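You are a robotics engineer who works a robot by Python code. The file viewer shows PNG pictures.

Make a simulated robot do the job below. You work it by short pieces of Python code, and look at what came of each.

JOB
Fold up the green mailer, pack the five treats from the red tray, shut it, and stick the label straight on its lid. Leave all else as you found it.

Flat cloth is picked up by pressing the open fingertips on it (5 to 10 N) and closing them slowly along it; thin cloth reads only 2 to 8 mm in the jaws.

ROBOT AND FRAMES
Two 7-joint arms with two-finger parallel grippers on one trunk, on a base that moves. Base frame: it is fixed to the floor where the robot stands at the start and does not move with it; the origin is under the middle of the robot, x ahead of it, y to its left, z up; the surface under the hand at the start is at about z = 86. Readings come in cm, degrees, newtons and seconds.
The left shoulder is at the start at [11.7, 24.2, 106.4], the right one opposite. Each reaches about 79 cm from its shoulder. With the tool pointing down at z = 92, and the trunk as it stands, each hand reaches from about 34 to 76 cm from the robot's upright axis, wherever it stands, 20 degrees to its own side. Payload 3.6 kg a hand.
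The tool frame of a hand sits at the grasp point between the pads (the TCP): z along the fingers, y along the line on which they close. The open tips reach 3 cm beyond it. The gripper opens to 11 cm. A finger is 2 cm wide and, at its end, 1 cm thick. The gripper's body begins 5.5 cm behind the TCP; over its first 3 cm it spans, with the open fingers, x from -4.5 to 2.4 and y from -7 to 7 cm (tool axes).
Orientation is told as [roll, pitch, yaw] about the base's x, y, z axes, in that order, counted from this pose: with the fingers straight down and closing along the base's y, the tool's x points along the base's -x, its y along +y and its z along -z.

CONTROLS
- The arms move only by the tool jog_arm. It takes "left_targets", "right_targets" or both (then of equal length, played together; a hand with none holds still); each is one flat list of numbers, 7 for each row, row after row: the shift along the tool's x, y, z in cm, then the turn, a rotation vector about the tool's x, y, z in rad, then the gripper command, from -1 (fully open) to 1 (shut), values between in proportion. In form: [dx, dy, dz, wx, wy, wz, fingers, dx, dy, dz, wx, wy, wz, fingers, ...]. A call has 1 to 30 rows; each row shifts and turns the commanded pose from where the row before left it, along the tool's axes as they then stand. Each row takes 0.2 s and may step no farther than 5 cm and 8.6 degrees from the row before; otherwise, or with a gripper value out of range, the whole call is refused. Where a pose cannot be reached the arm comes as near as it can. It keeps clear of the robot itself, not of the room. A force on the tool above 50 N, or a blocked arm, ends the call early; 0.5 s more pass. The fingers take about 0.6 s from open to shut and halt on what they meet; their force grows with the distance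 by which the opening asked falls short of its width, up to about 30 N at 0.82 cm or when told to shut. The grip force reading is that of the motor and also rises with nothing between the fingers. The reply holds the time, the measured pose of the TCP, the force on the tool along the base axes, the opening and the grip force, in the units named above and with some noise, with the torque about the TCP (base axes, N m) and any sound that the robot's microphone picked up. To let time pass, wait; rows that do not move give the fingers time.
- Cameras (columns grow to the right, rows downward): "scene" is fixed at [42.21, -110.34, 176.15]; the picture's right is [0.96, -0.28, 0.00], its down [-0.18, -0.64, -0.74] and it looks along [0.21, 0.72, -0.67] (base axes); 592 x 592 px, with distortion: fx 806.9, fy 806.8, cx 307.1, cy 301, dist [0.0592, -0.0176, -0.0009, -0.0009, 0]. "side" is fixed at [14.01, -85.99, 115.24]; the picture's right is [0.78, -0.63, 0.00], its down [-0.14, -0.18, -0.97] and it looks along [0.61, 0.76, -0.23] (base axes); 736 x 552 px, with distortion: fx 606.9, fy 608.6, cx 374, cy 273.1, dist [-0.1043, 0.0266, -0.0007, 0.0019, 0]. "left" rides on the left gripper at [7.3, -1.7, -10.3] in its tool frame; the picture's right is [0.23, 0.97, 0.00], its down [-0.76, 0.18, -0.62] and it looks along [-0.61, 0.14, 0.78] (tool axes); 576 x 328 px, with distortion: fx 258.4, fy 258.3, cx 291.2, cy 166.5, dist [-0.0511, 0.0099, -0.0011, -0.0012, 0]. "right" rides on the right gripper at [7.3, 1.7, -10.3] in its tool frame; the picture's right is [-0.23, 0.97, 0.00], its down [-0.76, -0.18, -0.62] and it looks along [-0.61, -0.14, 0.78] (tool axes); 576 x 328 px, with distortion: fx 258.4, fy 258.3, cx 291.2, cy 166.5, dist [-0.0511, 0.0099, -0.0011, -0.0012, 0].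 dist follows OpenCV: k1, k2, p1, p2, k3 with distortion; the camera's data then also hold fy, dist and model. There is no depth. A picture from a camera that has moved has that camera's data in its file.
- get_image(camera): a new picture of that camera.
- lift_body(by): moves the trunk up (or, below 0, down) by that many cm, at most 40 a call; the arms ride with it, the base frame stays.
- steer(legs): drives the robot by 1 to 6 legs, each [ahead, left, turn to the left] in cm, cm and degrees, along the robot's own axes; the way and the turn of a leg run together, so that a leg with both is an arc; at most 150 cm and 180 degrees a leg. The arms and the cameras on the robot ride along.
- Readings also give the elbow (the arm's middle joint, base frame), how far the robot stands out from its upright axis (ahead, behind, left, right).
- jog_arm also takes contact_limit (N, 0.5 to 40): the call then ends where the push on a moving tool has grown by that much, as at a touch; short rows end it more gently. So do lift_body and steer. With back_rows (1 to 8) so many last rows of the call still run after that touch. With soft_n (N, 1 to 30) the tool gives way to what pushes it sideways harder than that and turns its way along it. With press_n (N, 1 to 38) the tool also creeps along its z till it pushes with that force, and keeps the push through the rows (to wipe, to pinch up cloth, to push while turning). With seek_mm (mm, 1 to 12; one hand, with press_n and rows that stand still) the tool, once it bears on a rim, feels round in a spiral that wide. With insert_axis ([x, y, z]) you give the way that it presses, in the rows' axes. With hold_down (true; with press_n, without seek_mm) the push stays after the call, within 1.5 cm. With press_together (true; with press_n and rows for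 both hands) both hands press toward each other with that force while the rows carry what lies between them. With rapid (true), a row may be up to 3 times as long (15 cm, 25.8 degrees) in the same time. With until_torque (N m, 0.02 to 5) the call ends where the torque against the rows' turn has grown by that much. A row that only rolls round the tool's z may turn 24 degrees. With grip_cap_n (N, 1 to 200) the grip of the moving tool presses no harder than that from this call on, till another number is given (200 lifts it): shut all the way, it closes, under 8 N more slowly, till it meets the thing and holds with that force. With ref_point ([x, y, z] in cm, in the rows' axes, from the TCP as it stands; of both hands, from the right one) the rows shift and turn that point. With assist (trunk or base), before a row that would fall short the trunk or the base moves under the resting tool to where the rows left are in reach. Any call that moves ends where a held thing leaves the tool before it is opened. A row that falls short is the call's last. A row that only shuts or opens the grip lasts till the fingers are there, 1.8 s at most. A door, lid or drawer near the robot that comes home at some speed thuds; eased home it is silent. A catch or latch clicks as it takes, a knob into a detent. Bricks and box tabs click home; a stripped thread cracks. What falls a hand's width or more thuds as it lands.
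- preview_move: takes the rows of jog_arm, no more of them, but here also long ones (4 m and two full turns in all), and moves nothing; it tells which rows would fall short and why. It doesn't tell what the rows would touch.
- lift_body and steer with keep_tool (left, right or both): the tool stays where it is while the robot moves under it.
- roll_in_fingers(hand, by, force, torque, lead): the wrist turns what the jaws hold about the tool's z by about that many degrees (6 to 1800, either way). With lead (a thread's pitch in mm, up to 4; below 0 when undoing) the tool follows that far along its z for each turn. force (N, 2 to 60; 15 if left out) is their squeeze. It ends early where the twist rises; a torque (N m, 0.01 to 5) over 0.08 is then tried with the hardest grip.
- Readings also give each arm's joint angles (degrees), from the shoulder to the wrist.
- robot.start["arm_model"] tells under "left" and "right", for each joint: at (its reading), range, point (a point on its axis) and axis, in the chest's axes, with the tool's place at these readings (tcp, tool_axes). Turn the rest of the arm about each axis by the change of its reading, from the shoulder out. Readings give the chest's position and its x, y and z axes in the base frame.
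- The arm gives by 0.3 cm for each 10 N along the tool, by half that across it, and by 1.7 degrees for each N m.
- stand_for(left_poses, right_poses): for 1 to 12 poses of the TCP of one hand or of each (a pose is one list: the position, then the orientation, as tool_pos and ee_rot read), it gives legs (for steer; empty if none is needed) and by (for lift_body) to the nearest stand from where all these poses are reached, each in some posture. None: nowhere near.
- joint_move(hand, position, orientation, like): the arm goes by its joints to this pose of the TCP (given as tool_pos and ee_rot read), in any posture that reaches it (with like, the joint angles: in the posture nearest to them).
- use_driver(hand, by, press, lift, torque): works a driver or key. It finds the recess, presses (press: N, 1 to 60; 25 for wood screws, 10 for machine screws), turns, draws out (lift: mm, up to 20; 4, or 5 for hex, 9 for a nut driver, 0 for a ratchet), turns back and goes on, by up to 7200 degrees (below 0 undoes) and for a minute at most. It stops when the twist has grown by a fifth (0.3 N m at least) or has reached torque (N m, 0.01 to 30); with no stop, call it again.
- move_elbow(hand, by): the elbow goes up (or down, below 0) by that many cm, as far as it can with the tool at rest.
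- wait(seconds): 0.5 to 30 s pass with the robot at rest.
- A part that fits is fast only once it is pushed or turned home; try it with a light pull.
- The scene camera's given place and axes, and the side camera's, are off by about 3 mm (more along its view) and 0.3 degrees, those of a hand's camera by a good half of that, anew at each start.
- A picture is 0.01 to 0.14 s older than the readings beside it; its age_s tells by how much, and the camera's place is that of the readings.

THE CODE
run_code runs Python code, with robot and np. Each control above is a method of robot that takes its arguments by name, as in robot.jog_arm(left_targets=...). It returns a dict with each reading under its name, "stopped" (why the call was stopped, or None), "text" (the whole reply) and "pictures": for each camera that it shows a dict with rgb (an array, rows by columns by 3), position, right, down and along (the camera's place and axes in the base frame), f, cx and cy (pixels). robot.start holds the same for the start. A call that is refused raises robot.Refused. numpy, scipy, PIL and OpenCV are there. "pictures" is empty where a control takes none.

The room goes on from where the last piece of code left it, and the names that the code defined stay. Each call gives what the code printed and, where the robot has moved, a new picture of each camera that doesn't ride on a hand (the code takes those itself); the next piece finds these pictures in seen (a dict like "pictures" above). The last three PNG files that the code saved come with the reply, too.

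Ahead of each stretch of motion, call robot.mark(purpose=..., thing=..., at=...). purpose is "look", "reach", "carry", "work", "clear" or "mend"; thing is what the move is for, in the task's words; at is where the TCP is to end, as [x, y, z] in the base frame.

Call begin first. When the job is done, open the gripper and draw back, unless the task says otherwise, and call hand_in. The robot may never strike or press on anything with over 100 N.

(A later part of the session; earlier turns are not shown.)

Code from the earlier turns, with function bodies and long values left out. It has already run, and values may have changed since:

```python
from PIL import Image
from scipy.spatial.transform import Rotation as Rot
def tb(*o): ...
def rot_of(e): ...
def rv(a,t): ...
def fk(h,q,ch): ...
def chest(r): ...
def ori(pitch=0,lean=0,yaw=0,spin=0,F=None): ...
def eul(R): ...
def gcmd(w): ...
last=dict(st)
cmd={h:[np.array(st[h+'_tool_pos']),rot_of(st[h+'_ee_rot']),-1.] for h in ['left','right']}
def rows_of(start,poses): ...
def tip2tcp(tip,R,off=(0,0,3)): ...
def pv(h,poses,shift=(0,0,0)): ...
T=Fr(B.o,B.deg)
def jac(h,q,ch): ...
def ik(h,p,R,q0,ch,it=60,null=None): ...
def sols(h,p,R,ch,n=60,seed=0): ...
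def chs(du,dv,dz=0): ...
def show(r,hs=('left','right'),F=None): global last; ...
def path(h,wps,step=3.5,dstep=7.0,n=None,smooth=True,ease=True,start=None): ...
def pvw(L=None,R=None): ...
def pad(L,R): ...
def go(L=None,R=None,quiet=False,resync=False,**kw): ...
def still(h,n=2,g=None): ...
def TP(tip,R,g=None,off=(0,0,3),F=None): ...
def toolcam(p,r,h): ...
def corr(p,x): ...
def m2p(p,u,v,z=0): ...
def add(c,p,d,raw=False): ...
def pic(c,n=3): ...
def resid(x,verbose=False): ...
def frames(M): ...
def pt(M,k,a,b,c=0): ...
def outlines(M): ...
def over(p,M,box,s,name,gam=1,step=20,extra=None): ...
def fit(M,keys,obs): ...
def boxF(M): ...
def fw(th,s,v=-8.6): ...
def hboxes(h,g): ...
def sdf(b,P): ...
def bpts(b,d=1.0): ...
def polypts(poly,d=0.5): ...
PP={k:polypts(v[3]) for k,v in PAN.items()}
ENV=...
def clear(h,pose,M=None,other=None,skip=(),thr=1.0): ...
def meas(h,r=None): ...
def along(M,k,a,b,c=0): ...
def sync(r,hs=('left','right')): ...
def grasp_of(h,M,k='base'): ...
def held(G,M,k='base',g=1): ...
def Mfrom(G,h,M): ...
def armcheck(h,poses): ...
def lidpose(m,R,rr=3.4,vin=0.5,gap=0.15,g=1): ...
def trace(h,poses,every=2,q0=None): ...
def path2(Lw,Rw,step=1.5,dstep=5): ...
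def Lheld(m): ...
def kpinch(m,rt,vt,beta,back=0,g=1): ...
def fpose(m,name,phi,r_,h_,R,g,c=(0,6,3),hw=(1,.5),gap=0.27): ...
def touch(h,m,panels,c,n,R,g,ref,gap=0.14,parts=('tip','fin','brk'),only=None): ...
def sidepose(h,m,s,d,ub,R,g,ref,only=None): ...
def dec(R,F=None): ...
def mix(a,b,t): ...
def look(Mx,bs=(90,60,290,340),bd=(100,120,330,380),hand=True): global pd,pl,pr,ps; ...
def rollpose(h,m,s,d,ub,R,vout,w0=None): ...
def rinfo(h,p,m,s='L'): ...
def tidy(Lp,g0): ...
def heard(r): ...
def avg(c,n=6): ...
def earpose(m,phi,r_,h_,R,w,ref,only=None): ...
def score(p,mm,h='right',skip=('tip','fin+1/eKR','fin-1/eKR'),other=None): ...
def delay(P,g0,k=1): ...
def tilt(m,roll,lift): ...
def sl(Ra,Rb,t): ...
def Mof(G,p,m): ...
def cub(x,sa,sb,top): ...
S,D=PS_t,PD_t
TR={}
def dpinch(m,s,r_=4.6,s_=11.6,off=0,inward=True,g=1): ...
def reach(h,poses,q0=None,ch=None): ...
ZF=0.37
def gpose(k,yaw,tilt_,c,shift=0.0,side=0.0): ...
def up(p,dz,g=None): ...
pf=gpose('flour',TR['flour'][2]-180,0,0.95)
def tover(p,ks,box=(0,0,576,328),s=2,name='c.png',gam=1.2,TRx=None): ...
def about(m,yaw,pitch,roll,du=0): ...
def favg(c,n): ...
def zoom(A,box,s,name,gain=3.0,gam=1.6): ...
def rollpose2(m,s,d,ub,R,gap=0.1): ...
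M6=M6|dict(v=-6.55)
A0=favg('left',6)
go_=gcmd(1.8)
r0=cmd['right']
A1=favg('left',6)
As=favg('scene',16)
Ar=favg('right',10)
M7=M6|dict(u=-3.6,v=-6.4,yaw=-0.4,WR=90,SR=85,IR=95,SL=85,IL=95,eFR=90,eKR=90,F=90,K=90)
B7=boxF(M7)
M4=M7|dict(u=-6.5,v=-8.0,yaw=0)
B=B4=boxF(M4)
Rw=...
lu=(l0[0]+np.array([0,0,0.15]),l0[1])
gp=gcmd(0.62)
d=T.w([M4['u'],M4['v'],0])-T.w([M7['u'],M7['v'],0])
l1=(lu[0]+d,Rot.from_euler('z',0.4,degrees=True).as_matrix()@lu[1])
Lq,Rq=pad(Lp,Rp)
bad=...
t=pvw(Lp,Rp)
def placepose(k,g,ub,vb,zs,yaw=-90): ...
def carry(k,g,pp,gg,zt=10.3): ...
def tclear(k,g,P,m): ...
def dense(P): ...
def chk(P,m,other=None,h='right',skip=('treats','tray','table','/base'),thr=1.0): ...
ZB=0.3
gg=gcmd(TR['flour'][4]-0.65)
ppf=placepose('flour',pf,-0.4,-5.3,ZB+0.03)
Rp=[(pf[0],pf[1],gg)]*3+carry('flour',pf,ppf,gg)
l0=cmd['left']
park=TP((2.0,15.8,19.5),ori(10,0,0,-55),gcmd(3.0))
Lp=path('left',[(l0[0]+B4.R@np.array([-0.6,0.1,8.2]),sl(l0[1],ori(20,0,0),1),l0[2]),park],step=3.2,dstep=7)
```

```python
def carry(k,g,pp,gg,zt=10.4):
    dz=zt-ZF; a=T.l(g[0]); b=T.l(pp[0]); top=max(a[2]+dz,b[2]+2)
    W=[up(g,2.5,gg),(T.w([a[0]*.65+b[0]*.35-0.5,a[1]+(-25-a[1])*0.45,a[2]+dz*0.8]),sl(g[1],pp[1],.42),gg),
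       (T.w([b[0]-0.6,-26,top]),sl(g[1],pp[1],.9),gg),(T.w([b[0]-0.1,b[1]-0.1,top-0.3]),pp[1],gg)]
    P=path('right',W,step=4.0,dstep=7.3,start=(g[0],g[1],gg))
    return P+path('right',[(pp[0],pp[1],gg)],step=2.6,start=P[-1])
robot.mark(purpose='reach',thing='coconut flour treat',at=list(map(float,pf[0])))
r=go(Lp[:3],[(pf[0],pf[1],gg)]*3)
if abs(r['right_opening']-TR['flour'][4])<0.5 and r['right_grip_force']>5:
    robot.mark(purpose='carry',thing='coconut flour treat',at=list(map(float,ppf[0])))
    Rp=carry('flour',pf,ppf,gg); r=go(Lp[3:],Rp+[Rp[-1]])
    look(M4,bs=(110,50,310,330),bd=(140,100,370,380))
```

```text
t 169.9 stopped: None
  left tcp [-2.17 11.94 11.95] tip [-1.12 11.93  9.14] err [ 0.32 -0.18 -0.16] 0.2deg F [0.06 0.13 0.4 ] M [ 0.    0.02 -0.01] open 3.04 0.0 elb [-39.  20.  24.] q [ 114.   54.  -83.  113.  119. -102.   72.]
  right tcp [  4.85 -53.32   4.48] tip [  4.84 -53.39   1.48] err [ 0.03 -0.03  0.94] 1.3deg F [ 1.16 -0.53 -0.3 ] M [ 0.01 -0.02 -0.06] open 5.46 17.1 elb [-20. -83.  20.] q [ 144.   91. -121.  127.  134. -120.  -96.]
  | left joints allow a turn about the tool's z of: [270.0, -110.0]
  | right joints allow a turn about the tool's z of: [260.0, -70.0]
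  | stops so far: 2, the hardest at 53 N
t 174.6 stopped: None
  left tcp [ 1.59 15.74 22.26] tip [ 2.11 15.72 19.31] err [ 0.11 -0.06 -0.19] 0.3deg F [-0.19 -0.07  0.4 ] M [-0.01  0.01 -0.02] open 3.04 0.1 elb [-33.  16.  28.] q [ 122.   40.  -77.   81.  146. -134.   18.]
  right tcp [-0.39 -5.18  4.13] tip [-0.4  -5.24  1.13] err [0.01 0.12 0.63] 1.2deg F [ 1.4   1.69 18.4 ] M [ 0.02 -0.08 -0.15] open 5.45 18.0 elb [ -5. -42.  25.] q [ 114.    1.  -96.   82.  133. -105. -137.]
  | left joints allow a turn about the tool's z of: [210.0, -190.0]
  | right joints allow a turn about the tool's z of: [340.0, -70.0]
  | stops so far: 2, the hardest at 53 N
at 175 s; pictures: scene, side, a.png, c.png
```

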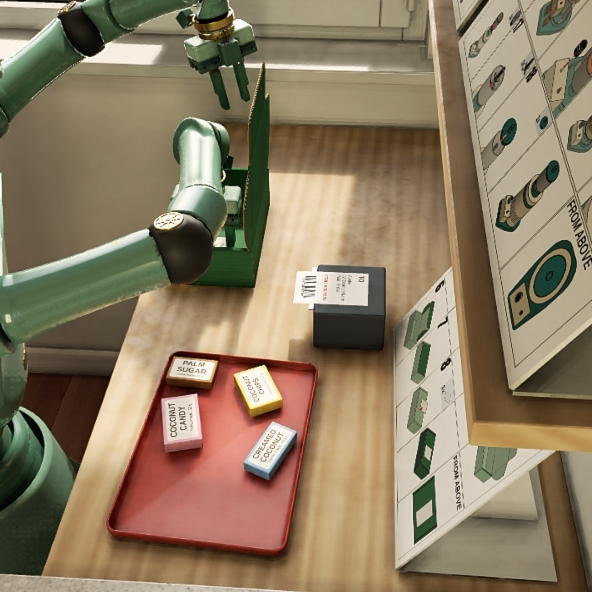

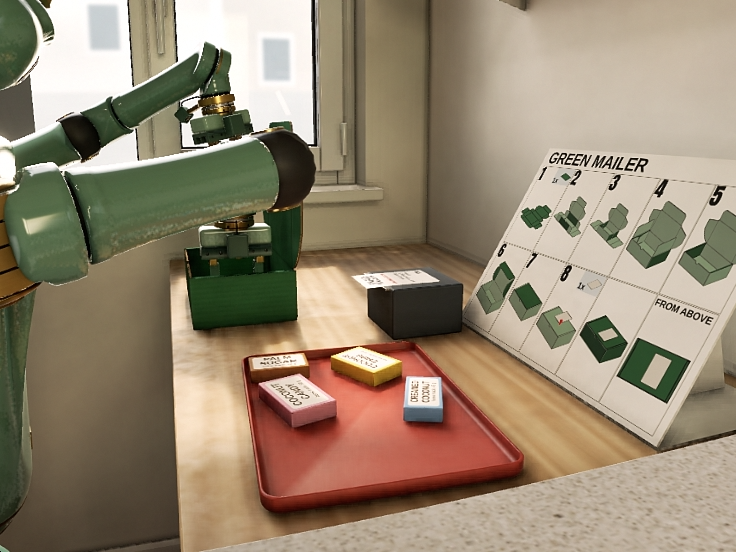

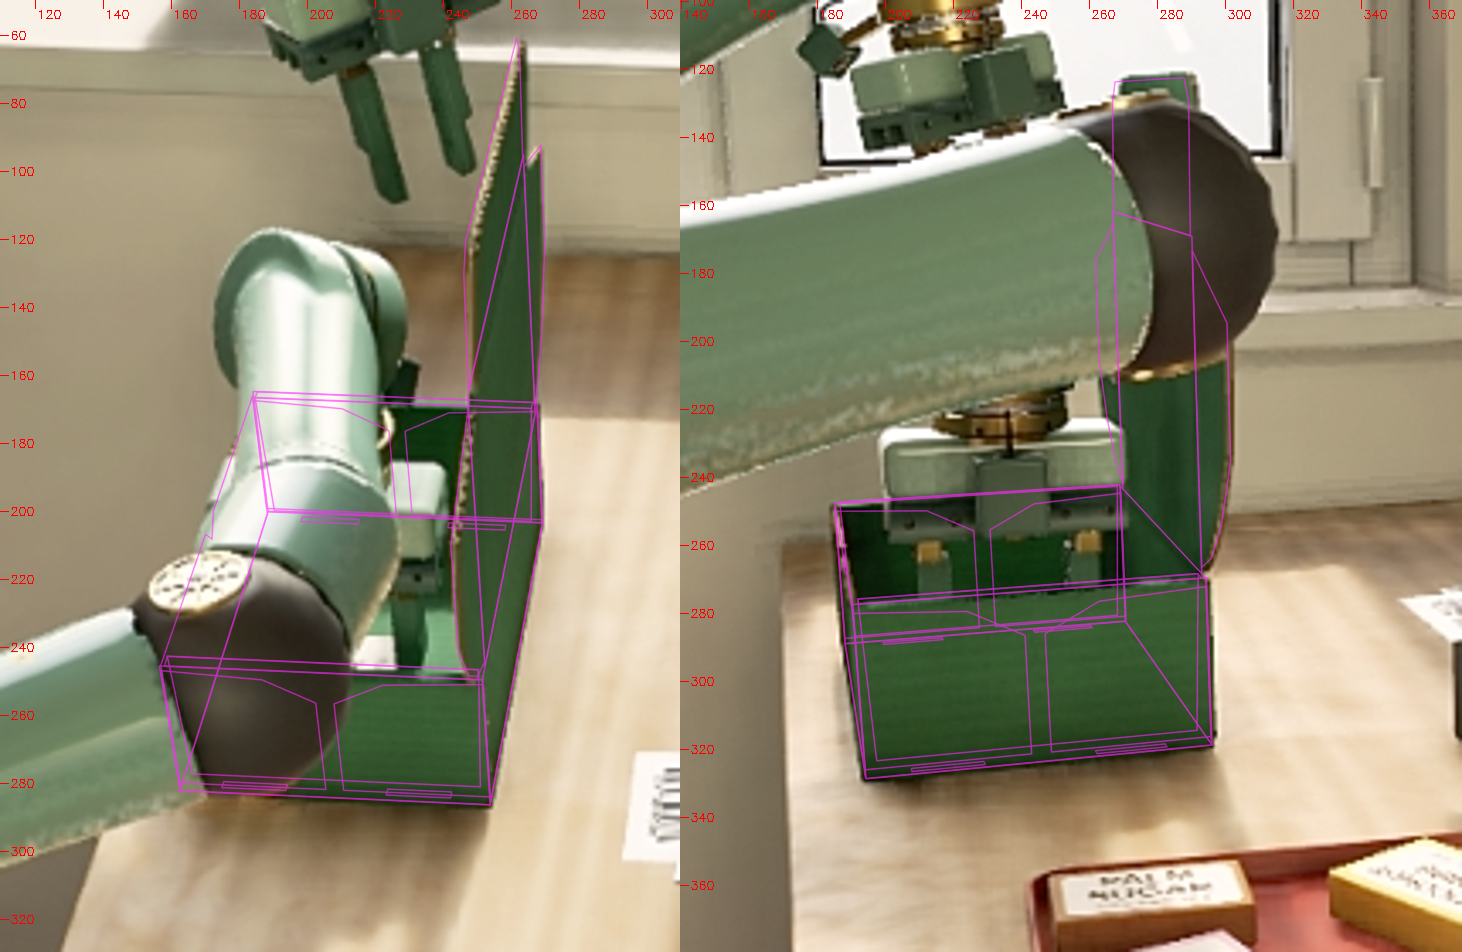

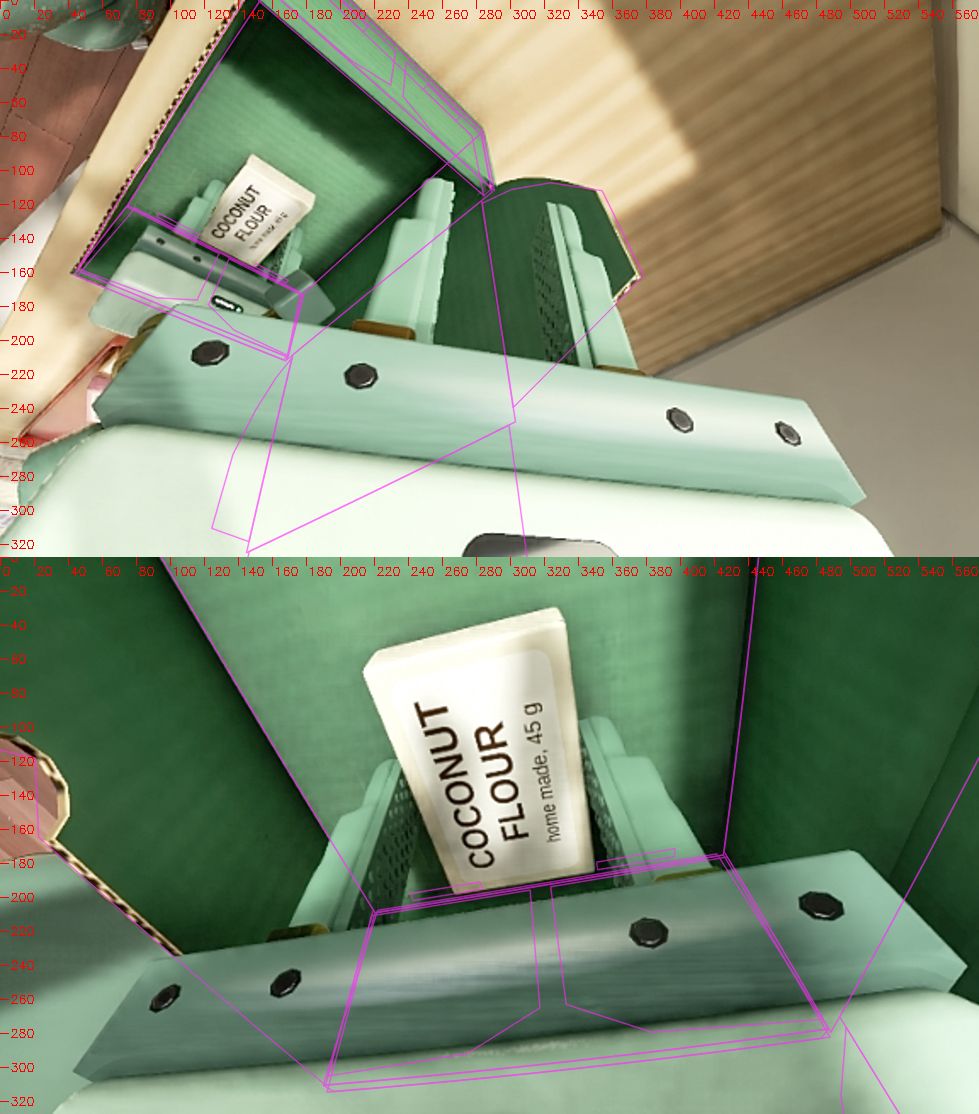

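```python
import inspect
print(TR, ZF, ZB, M4)
look(M4,bs=(110,50,310,330),bd=(140,100,370,380))
```

```text
{'palm': array([ -5.42, -41.59,  -4.16,   6.8 ,   4.45,   0.46,   1.99]), 'chips': array([  4.98, -44.63, -62.8 ,   7.41,   4.89,   0.41,   2.13]), 'candy': array([ -5.06, -51.19, -75.23,   8.4 ,   5.14,   0.32,   2.05]), 'cream': array([  8.04, -55.2 ,  66.37,   7.85,   3.97,   0.34,   1.94]), 'flour': array([ -1.68, -61.29,  12.55,   8.93,   5.58,   0.35,   2.06])} 0.37 0.3 {'u': -6.5, 'v': -8.0, 'yaw': 0, 'z': 0, 'roll': 0, 'pitch': 0, 'F': 90, 'K': 90, 'eFR': 90, 'eFL': 90, 'eKL': 90, 'eKR': 90, 'lid': 0, 'dL': 0, 'dR': 0, 'tuck': -1, 'WL': 90, 'SL': 85, 'IL': 95, 'WR': 90, 'SR': 85, 'IR': 95}
at 175 s; pictures: a.png, c.png
```

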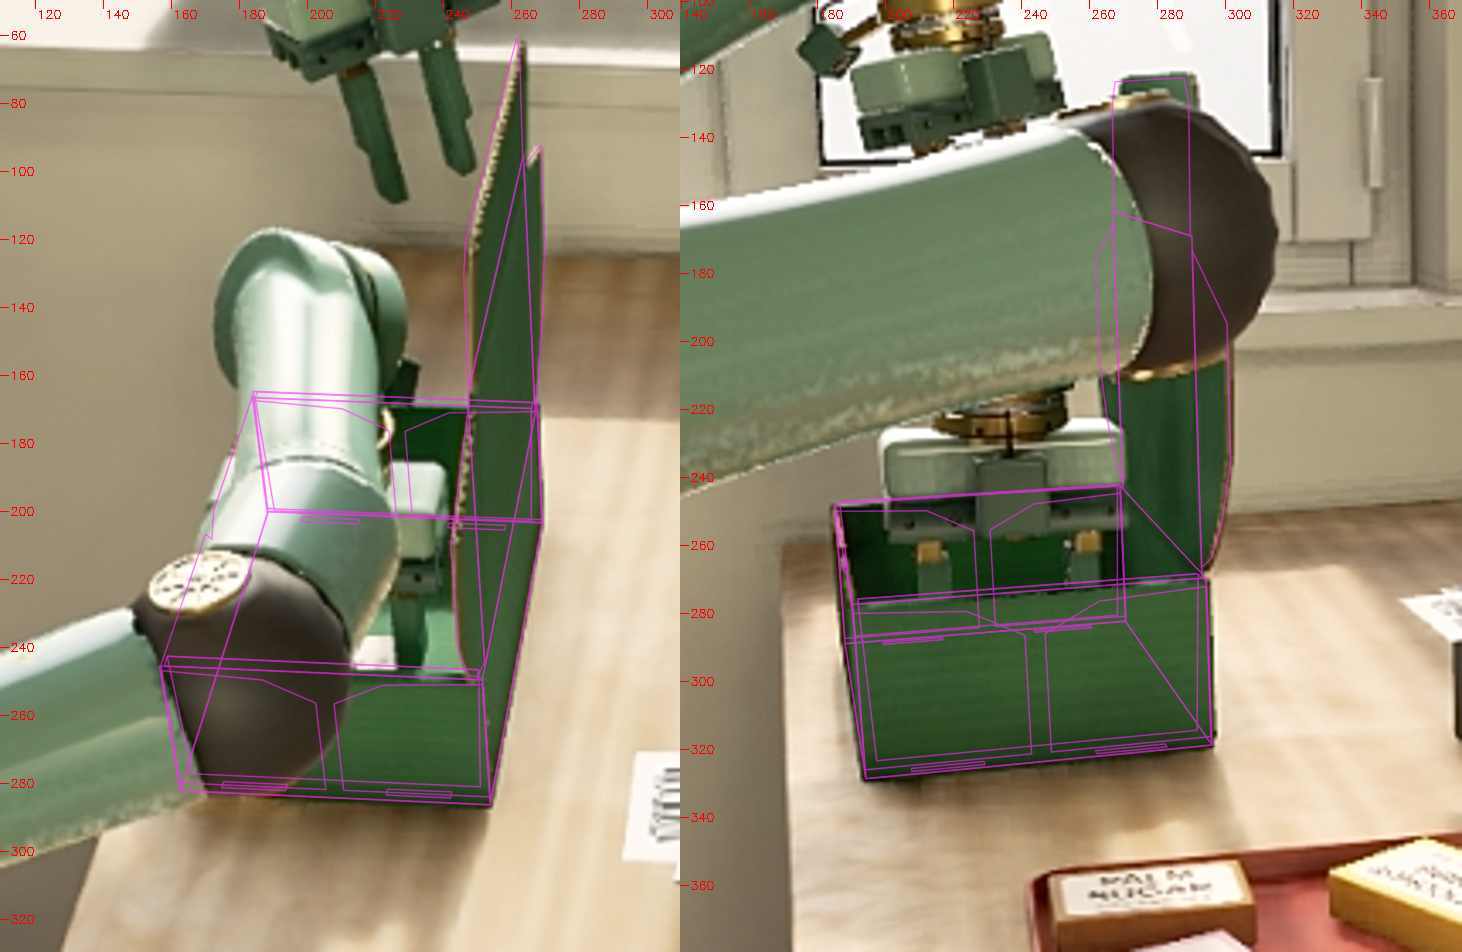

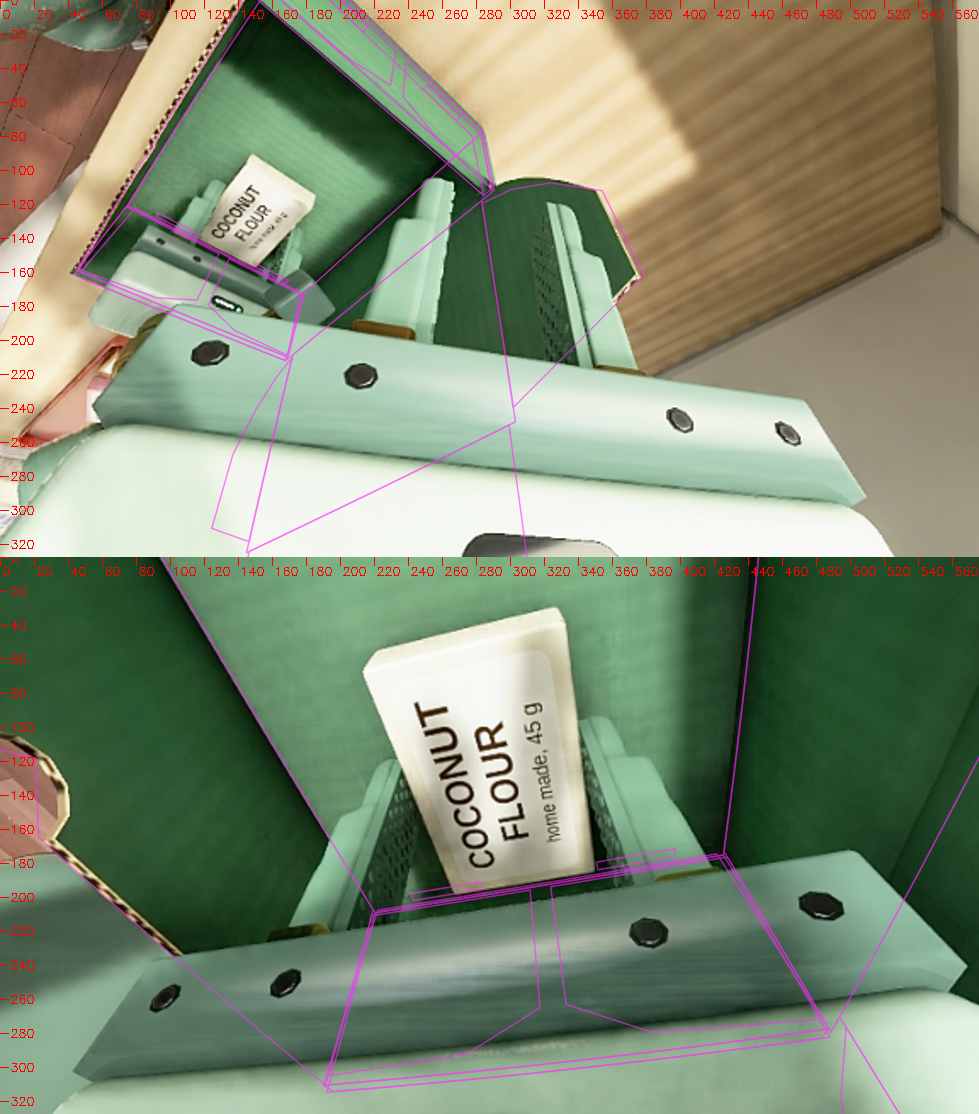

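```python
for tl in (0,10,17):
    g=gpose('candy',-75.2,tl,0.55); print(tl,dec(g[1],T),'tip',T.l(g[0]+3*g[1][:,2]),reach('right',[g]),chk([g,g],M4,None,skip=('treats','table'),thr=1.5))
print(cmd['right'][2],gcmd(5.45), ENV.keys())
print(last['right_joint angles'], robot.start['arm_model']['right'])
```

```text
0 ('x', array([-0.26,  0.97,  0.  ]), 'y', array([0.97, 0.26, 0.  ]), 'z', array([ 0.,  0., -1.])) tip [ -5.06 -51.19   0.64] [(0.0, [114, 76, -94, 135, 130, -111, -170], [-13, -79, 22])] {'tip-1/tray': -0.6, 'fin-1/tray': 0.9, 'tip+1/tray': -0.6, 'fin+1/tray': 0.9}
10 ('x', array([-0.25,  0.95,  0.17]), 'y', array([0.97, 0.26, 0.  ]), 'z', array([-0.04,  0.17, -0.98])) tip [ -5.08 -51.1    0.81] [(0.0, [52, 76, -26, 134, 135, -120, -172], [-16, -80, 15])] {'tip-1/tray': -1.0, 'fin-1/tray': 0.9, 'tip+1/tray': -1.0, 'fin+1/tray': 0.9}
17 ('x', array([-0.24,  0.92,  0.29]), 'y', array([0.97, 0.26, 0.  ]), 'z', array([-0.07,  0.28, -0.96])) tip [ -5.09 -51.07   0.93] [(0.0, [32, 68, -1, 132, 141, -128, -171], [-18, -79, 10])] {'tip-1/tray': -1.0, 'fin-1/tray': 0.8, 'tip+1/tray': -1.0, 'fin+1/tray': 0.8}
0.10389666299924682 0.009090909090909038 dict_keys(['disp', 'label', 'sill', 'wall', 'window', 'table', 'tray', 'treats'])
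[114.5, 1.3, -96.1, 81.8, 132.8, -104.7, -137.2] {'at': [143.11, 30.55, -91.97, 106.43, -94.98, 119.72, -143.2], 'range': [[-66.0, 170.0], [-23.0, 147.0], [-147.0, 147.0], [2.0, 144.0], [-164.0, 164.0], [-164.0, 164.0], [-172.0, 172.0]], 'point': [[1.93, -17.38, 0.01], [1.93, -24.18, 0.01], [6.76, -28.94, 6.46], [19.01, -37.53, 22.63], [22.32, -29.31, 26.5], [25.7, -10.33, 29.93], [27.2, -10.33, 24.64]], 'axis': [[0.0, -1.0, -0.0001], [0.8002, 0.0001, -0.5998], [0.5165, -0.5084, 0.6891], [-0.7892, 0.0296, 0.6134], [0.1726, 0.9693, 0.1753], [-0.3628, 0.6933, -0.6227], [0.2727, 0.0, -0.9621]], 'slides': [False, False, False, False, False, False, False], 'tcp': [30.88, -10.33, 11.65], 'tool_axes': [[-0.9621, -0.0003, -0.2727], [-0.0003, 1.0, -0.0001], [0.2727, 0.0, -0.9621]]}
at 175 s; pictures: none, as the robot has not moved
```

```python
def toTray(k,g,back=2.6,gopen=None,zt=10.2,lift0=0.7):
    c=tuple(cmd['right']); go_=gopen
    m=meas('right'); a=T.l(c[0]); b=T.l(g[0])
    P=[(c[0]+np.array([0,0,lift0]),c[1],go_),(c[0]+np.array([0,0,lift0+0.05]),c[1],go_)]
    zt3=zt+3
    pre=(g[0]-g[1][:,2]*0+np.array([0,0,back]),g[1],g[2])
    W=[(T.w([a[0],a[1],zt3-1.2]),c[1],go_),(T.w([a[0]-0.3,min(a[1]-6,-21.5),zt3+0.6]),sl(c[1],g[1],.15),go_),
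       (T.w([a[0]*.3+b[0]*.7,(-22+b[1])/2-2,max(b[2]+back+3,zt3-2)]),sl(c[1],g[1],.7),g[2]),pre]
    return P+path('right',W,step=4.2,dstep=7.3,start=P[-1])
for tl in (12,17):
    g=gpose('candy',-75.2,tl,0.55)
    P=toTray('candy',g,gopen=gcmd(6.7))
    print(tl,len(P),pvw(None,P+[g]))
    print(chk(P,M4,meas('left'),thr=1.0), armcheck('right',P))
    pp=placepose('candy',g,-0.4,4.8,ZB); print(dec(pp[1]),B.l(pp[0]+3*pp[1][:,2]),reach('right',[pp]),chk([pp,pp],M4,meas('left'),thr=1.5))
for p in P: print(T.l(p[0]+3*p[1][:,2]),round(5.5*(1-p[2]),2))
```

```text
12 15 every row is in reach
{} right elbow [-16. -80.  16.]..[ -3. -42.  31.] clear (9.6, 'table') ikerr 0.000 q [  55.   77.  -24.  132.  142. -122. -171.]
('x', array([-0.  ,  0.98,  0.21]), 'y', array([1., 0., 0.]), 'z', array([-0.  ,  0.21, -0.98])) [-0.4   4.91  0.68] [(0.0, [108, -9, -89, 65, 119, -95, -147], [-7, -37, 22])] {'body/F': 1.0, 'cam/o.tip-1': 2.1}
17 16 every row is in reach
{} right elbow [-17. -80.  13.]..[ -3. -42.  31.] clear (6.7, 'table') ikerr 0.000 q [  39.   72.   -6.  131.  145. -126. -171.]
('x', array([-0.  ,  0.96,  0.29]), 'y', array([1., 0., 0.]), 'z', array([-0.  ,  0.29, -0.96])) [-0.4   4.93  0.76] [(0.0, [106, -5, -88, 72, 114, -90, -146], [-6, -38, 21])] {'body/F': 0.9}
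[ -6.9 -13.3   1.3] 6.7
[ -6.9  -13.3    1.35] 6.7
[ -6.9  -13.3    4.07] 6.7
[ -6.9  -13.3    7.94] 6.7
[ -6.95 -13.97   9.62] 6.7
[ -7.17 -18.02  10.55] 6.7
[ -7.19 -22.2   10.79] 6.68
[ -6.93 -25.77  10.56] 6.58
[ -6.55 -29.36  10.08] 6.48
[ -6.13 -32.95   9.42] 6.38
[ -5.76 -36.5    8.67] 6.29
[ -5.51 -39.99   7.87] 6.24
[ -5.32 -43.44   6.78] 6.24
[ -5.19 -46.86   5.44] 6.24
[ -5.12 -49.56   4.24] 6.24
[ -5.09 -51.07   3.53] 6.24
at 175 s; pictures: scene, side
```

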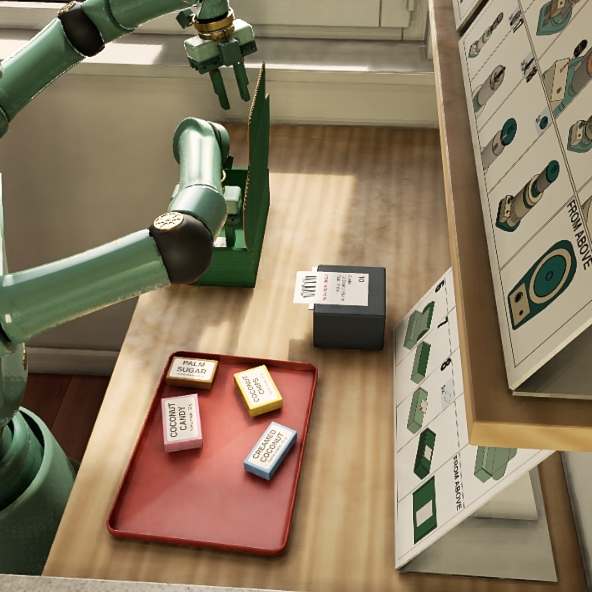

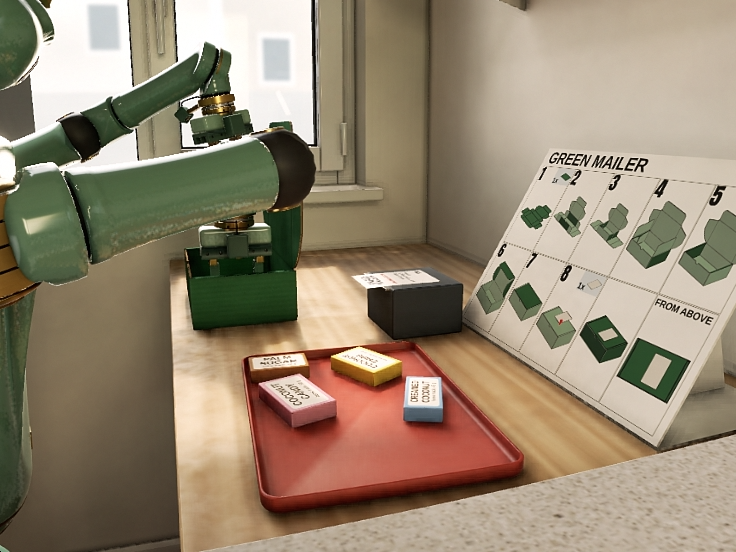

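```python
gk=gpose('candy',-75.2,16,0.55)
P=toTray('candy',gk,gopen=gcmd(6.7))
P=tidy(P,cmd['right'][2]); P[-1]=(P[-1][0],P[-1][1],P[-1][2])
print([round(5.5*(1-p[2]),2) for p in P])
robot.mark(purpose='clear',thing='coconut flour',at=[float(x) for x in P[4][0]])
r=go(None,P[:2])
robot.mark(purpose='reach',thing='coconut candy',at=[float(x) for x in gk[0]])
r=go(None,P[2:])
pr=pic('right',2); tover(pr,['candy','palm','chips','cream'])
```

```text
[6.7, 6.7, 6.7, 6.7, 6.7, 6.7, 6.7, 6.7, 6.7, 6.7, 6.29, 6.29, 6.29, 6.29, 6.29, 6.29]
t 175.5 stopped: None
  right tcp [-0.35 -5.26  4.01] tip [-0.36 -5.33  1.01] err [ 0.05  0.04 -0.24] 1.3deg F [-0.22  0.02 -0.4 ] M [ 0.    0.04 -0.01] open 6.66 0.1 elb [ -5. -42.  25.] q [ 115.    1.  -96.   82.  133. -105. -137.]
  | right joints allow a turn about the tool's z of: [340.0, -70.0]
  | stops so far: 2, the hardest at 53 N
t 179.2 stopped: None
  right tcp [  1.69 -43.79   6.97] tip [  1.46 -43.06   4.07] err [0.07 0.08 0.67] 1.5deg F [ 0.14 -0.38 -0.2 ] M [-0.   -0.02 -0.01] open 6.26 0.0 elb [-16. -80.  16.] q [  51.   77.  -19.  132.  144. -121. -172.]
  | right joints allow a turn about the tool's z of: [350.0, -20.0]
  | stops so far: 2, the hardest at 53 N
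at 179 s; pictures: scene, side, c.png
```

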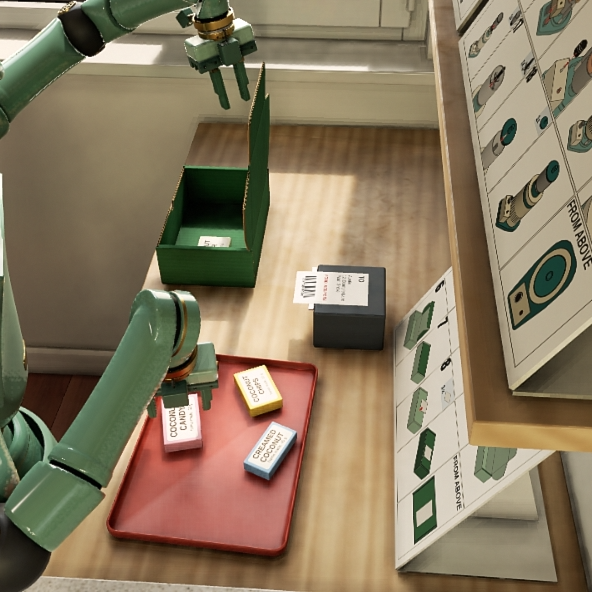

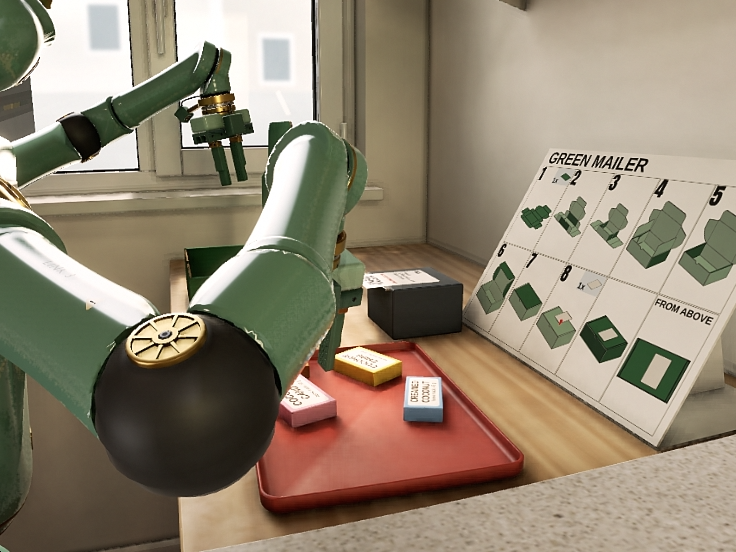

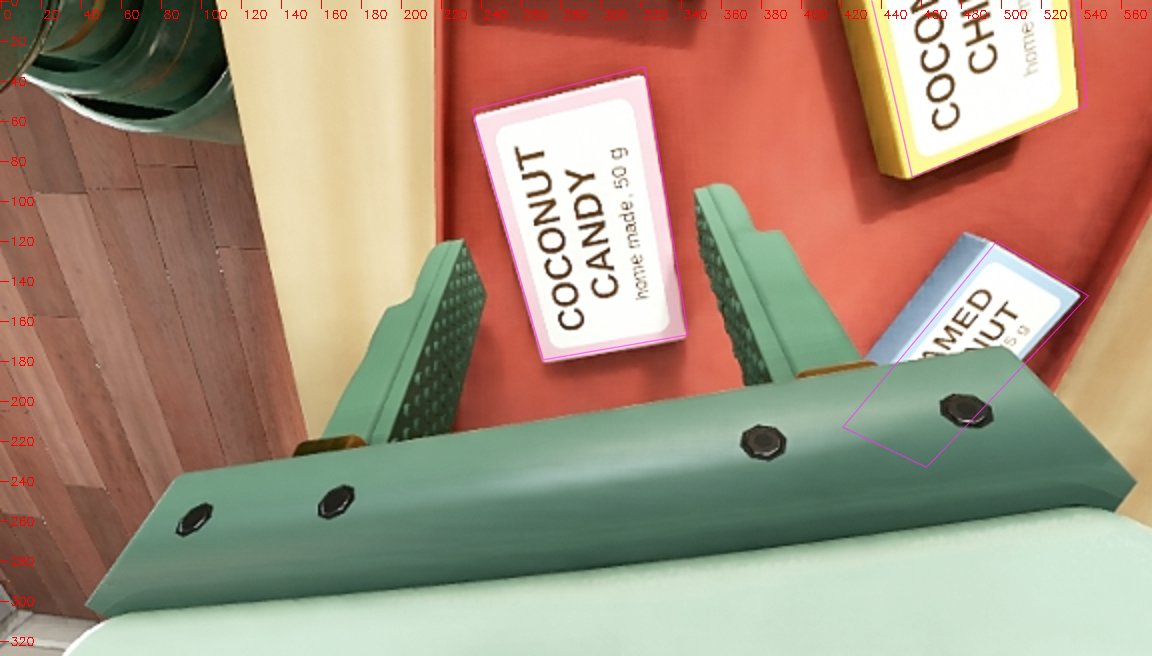

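```python
def resync(hs=('left','right'),n=10):
    A={h:([],[]) for h in hs}
    for i in range(n):
        r=robot.get_image(camera='left')
        for h in hs: A[h][0].append(r[h+'_tool_pos']); A[h][1].append(rot_of(r[h+'_ee_rot']))
    for h in hs:
        p=np.mean(A[h][0],0); R=Rot.from_matrix(np.array(A[h][1])).mean().as_matrix()
        print(h,'dp',(B.R.T@(p-cmd[h][0])).round(2),'dR',np.degrees(B.R.T@Rot.from_matrix(R@cmd[h][1].T).as_rotvec()).round(2),'sd',np.std(A[h][0],0).round(3))
        cmd[h][0]=p; cmd[h][1]=R
resync()
gg=gcmd(TR['candy'][4]-0.65)
g0=(gk[0],gk[1],cmd['right'][2])
D=path('right',[g0],step=1.5)
pp=placepose('candy',gk,-0.35,4.8,ZB+0.05)
C=carry('candy',gk,pp,gg)
print(len(D),len(C),pvw(None,D+C[:27]))
print(chk(C,M4,meas('left'),thr=1.2),tclear('candy',gk,C,M4))
for p in C: print(T.l(p[0]+3*p[1][:,2]))
```

```text
Traceback (most recent call last):
  File "code131", line 10, in <module>
    resync()
    ~~~~~~^^
  File "code131", line 5, in resync
    for h in hs: A[h][0].append(r[h+'_tool_pos']); A[h][1].append(rot_of(r[h+'_ee_rot']))
                                ~^^^^^^^^^^^^^^^
KeyError: 'left_tool_pos'
at 179 s; pictures: none, as the robot has not moved
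```

```python
for i in range(3):
    r=robot.get_image(camera='right'); p=r['pictures']['right']; print(r.keys() if i==0 else '',p['position'],p['right'],p['along'])
print(last['right_tool_pos'],last['right_ee_rot'],last['left_tool_pos'],last['left_ee_rot'])
for h in('left','right'):
    p,R,_=meas(h); print(h,(B.R.T@(p-cmd[h][0])).round(2),np.degrees(B.R.T@Rot.from_matrix(R@cmd[h][1].T).as_rotvec()).round(2))
```

```text
dict_keys(['stopped', 'text', 'taken', 'pictures']) [ 47.14 -30.82 104.86] [ 0.95 -0.31 -0.07] [-0.19 -0.37 -0.91]
 [ 47.14 -30.82 104.86] [ 0.95 -0.31 -0.07] [-0.19 -0.37 -0.91]
 [ 47.14 -30.82 104.86] [ 0.95 -0.31 -0.07] [-0.19 -0.37 -0.91]
[45.0, -35.04, 93.07] [-0.7, 14.7, -95.7] [65.51, 20.82, 108.36] [8.1, -6.1, -75.4]
left [ 0.17 -0.08 -0.19] [-0.38 -0.12  0.2 ]
right [0.07 0.08 0.67] [-1.43  0.32 -0.11]
at 179 s; pictures: none, as the robot has not moved
```

```python
sync(last,('right',))
gg=gcmd(TR['candy'][4]-0.65)
g0=(gk[0],gk[1],cmd['right'][2])
D=path('right',[g0],step=1.5)
pp=placepose('candy',gk,-0.35,4.8,ZB+0.05)
C=carry('candy',gk,pp,gg)
print(len(D),len(C),pvw(None,D+C[:27]))
print(chk(C,M4,meas('left'),thr=1.2),tclear('candy',gk,C,M4))
for p in D+C: print(T.l(p[0]+3*p[1][:,2]))
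```

```text
3 20 every row is in reach
{'cam/o.body': 0.8, 'cam/o.house': 0.1, 'cam/o.fin-1': 1.7, 'cam/o.brk-1': 1.8, 'cam/o.tip-1': 2.1, 'body/F': 1.0} 2.0
[ -5.06 -51.06   3.08]
[ -5.07 -51.07   2.  ]
[ -5.09 -51.07   0.92]
[ -5.09 -51.07   3.09]
[ -5.2  -49.78   5.35]
[ -5.53 -46.13   7.06]
[ -5.95 -41.65   8.32]
[ -6.31 -37.77   9.21]
[ -6.69 -34.12   9.97]
[ -7.08 -30.38  10.58]
[ -7.39 -26.63  10.91]
[ -7.57 -22.92  10.95]
[ -7.66 -19.19  10.94]
[ -7.65 -15.44  10.92]
[ -7.54 -11.68  10.88]
[-7.34 -7.91 10.8 ]
[-7.11 -4.88 10.71]
[-6.95 -3.18 10.65]
[-6.94 -3.16  9.31]
[-6.91 -3.14  6.87]
[-6.89 -3.11  4.43]
[-6.86 -3.09  1.99]
[-6.85 -3.08  0.9 ]
at 179 s; pictures: scene, side
```

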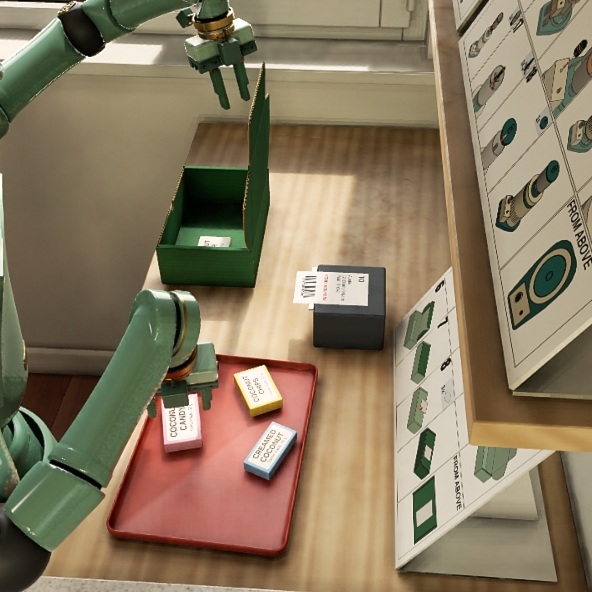

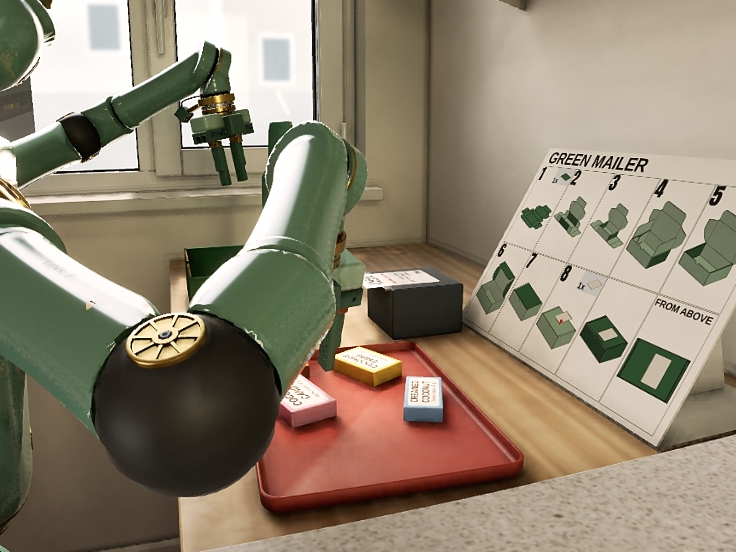

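```python
def carry2(k,g,pp,gg,zt=10.4,vin=0.0):
    dz=zt-ZF; a=T.l(g[0]); b=T.l(pp[0]); top=max(a[2]+dz,b[2]+2)
    W=[up(g,2.5,gg),(T.w([a[0]*.65+b[0]*.35-0.5,a[1]+(-25-a[1])*0.45,a[2]+dz*0.8]),sl(g[1],pp[1],.42),gg),
       (T.w([b[0]-0.5,-26,top]),sl(g[1],pp[1],.9),gg),(T.w([b[0]-0.1,b[1]-0.1-vin,top-0.3]),pp[1],gg)]
    if vin>0: W+=[(T.w([b[0],b[1]-vin*0.18,b[2]+min(4.2,(top-b[2])*.5)]),pp[1],gg)]
    P=path('right',W,step=4.0,dstep=7.3,start=(g[0],g[1],gg))
    return P+path('right',[(pp[0],pp[1],gg)],step=2.0,start=P[-1])
C=carry2('candy',gk,pp,gg,vin=5.0)
print(chk(C,M4,meas('left'),thr=1.5),tclear('candy',gk,C,M4))
robot.mark(purpose='reach',thing='coconut candy',at=[float(x) for x in gk[0]])
r=go(None,D+[(gk[0],gk[1],g0[2]),(gk[0],gk[1],gg)])
pr=pic('right',2); tover(pr,['candy'])
```

```text
{'body/F': 1.0} 2.0
t 180.9 stopped: None
  right tcp [  1.41 -43.82   3.69] tip [  1.2  -43.01   0.81] err [-0.21  0.05 -0.01] 0.2deg F [ 0.29 -0.21  0.8 ] M [ 0.03  0.01 -0.03] open 5.1 21.1 elb [-18. -80.  11.] q [  32.   70.   -4.  133.  139. -125. -173.]
  | right joints allow a turn about the tool's z of: [360.0, -30.0]
  | stops so far: 2, the hardest at 53 N
at 181 s; pictures: scene, side, c.png
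```

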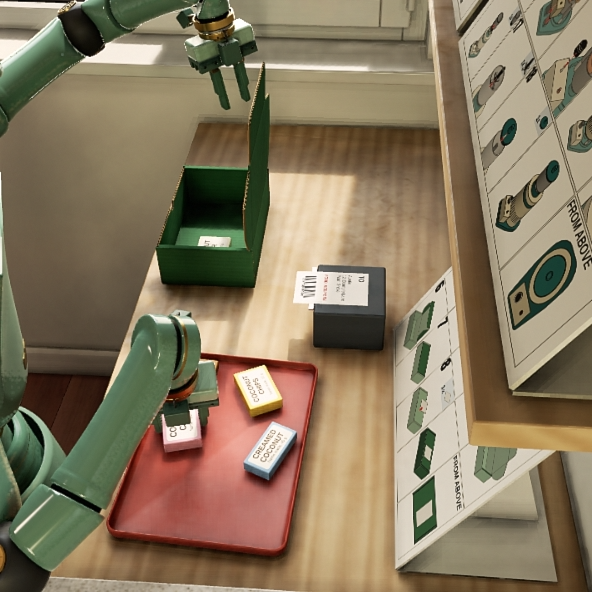

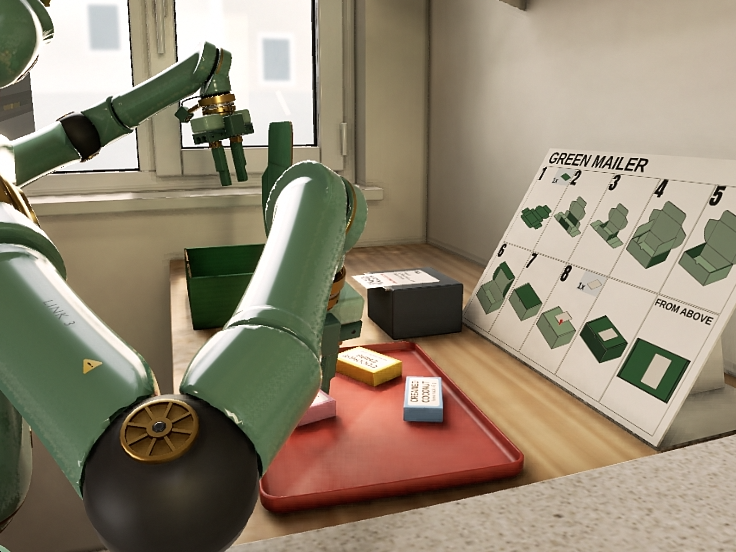

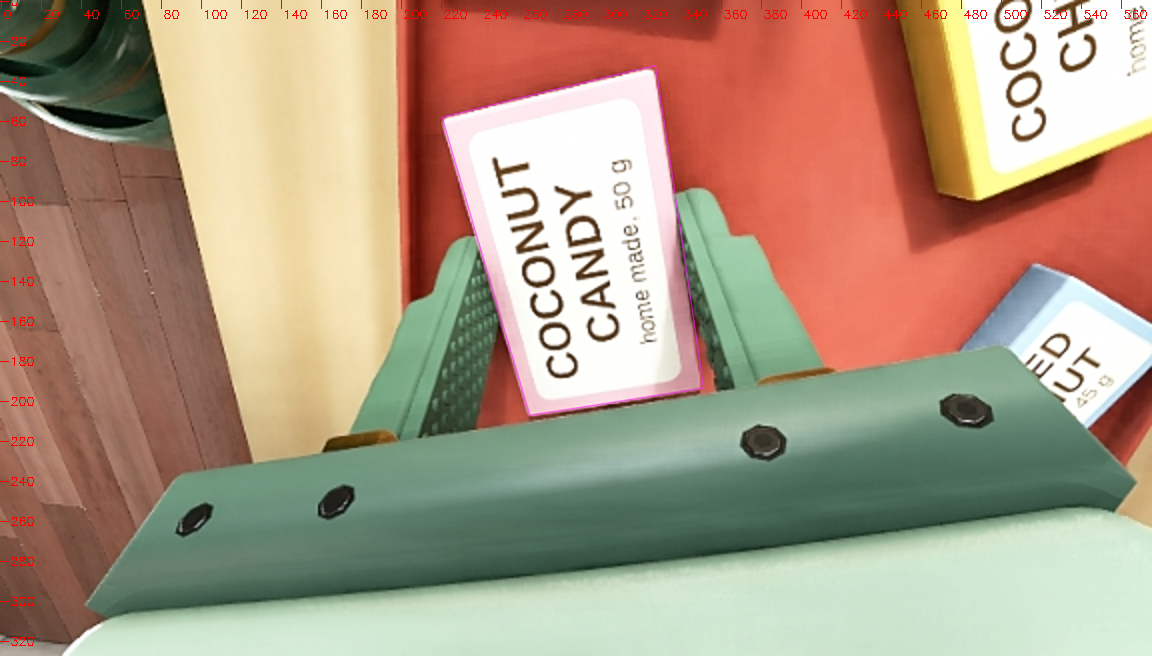

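```python
pp=placepose('candy',gk,-0.25,4.9,ZB+0.1)
C=carry2('candy',gk,pp,gg,vin=5.0)
robot.mark(purpose='carry',thing='coconut candy',at=[float(x) for x in pp[0]])
r=go(None,C)
look(M4,bs=(110,50,310,330),bd=(140,100,370,380))
```

```text
t 185.2 stopped: None
  right tcp [-0.55  4.23  3.81] tip [-0.56  5.07  0.93] err [-0.3   0.04  0.08] 0.3deg F [-1.16 -0.32 -0.1 ] M [-0.04 -0.    0.  ] open 5.11 20.9 elb [ -9. -36.  12.] q [  85.  -13.  -57.   70.   98. -122. -138.]
  | right joints allow a turn about the tool's z of: [350.0, -30.0]
  | stops so far: 2, the hardest at 53 N
at 185 s; pictures: scene, side, a.png, c.png
```

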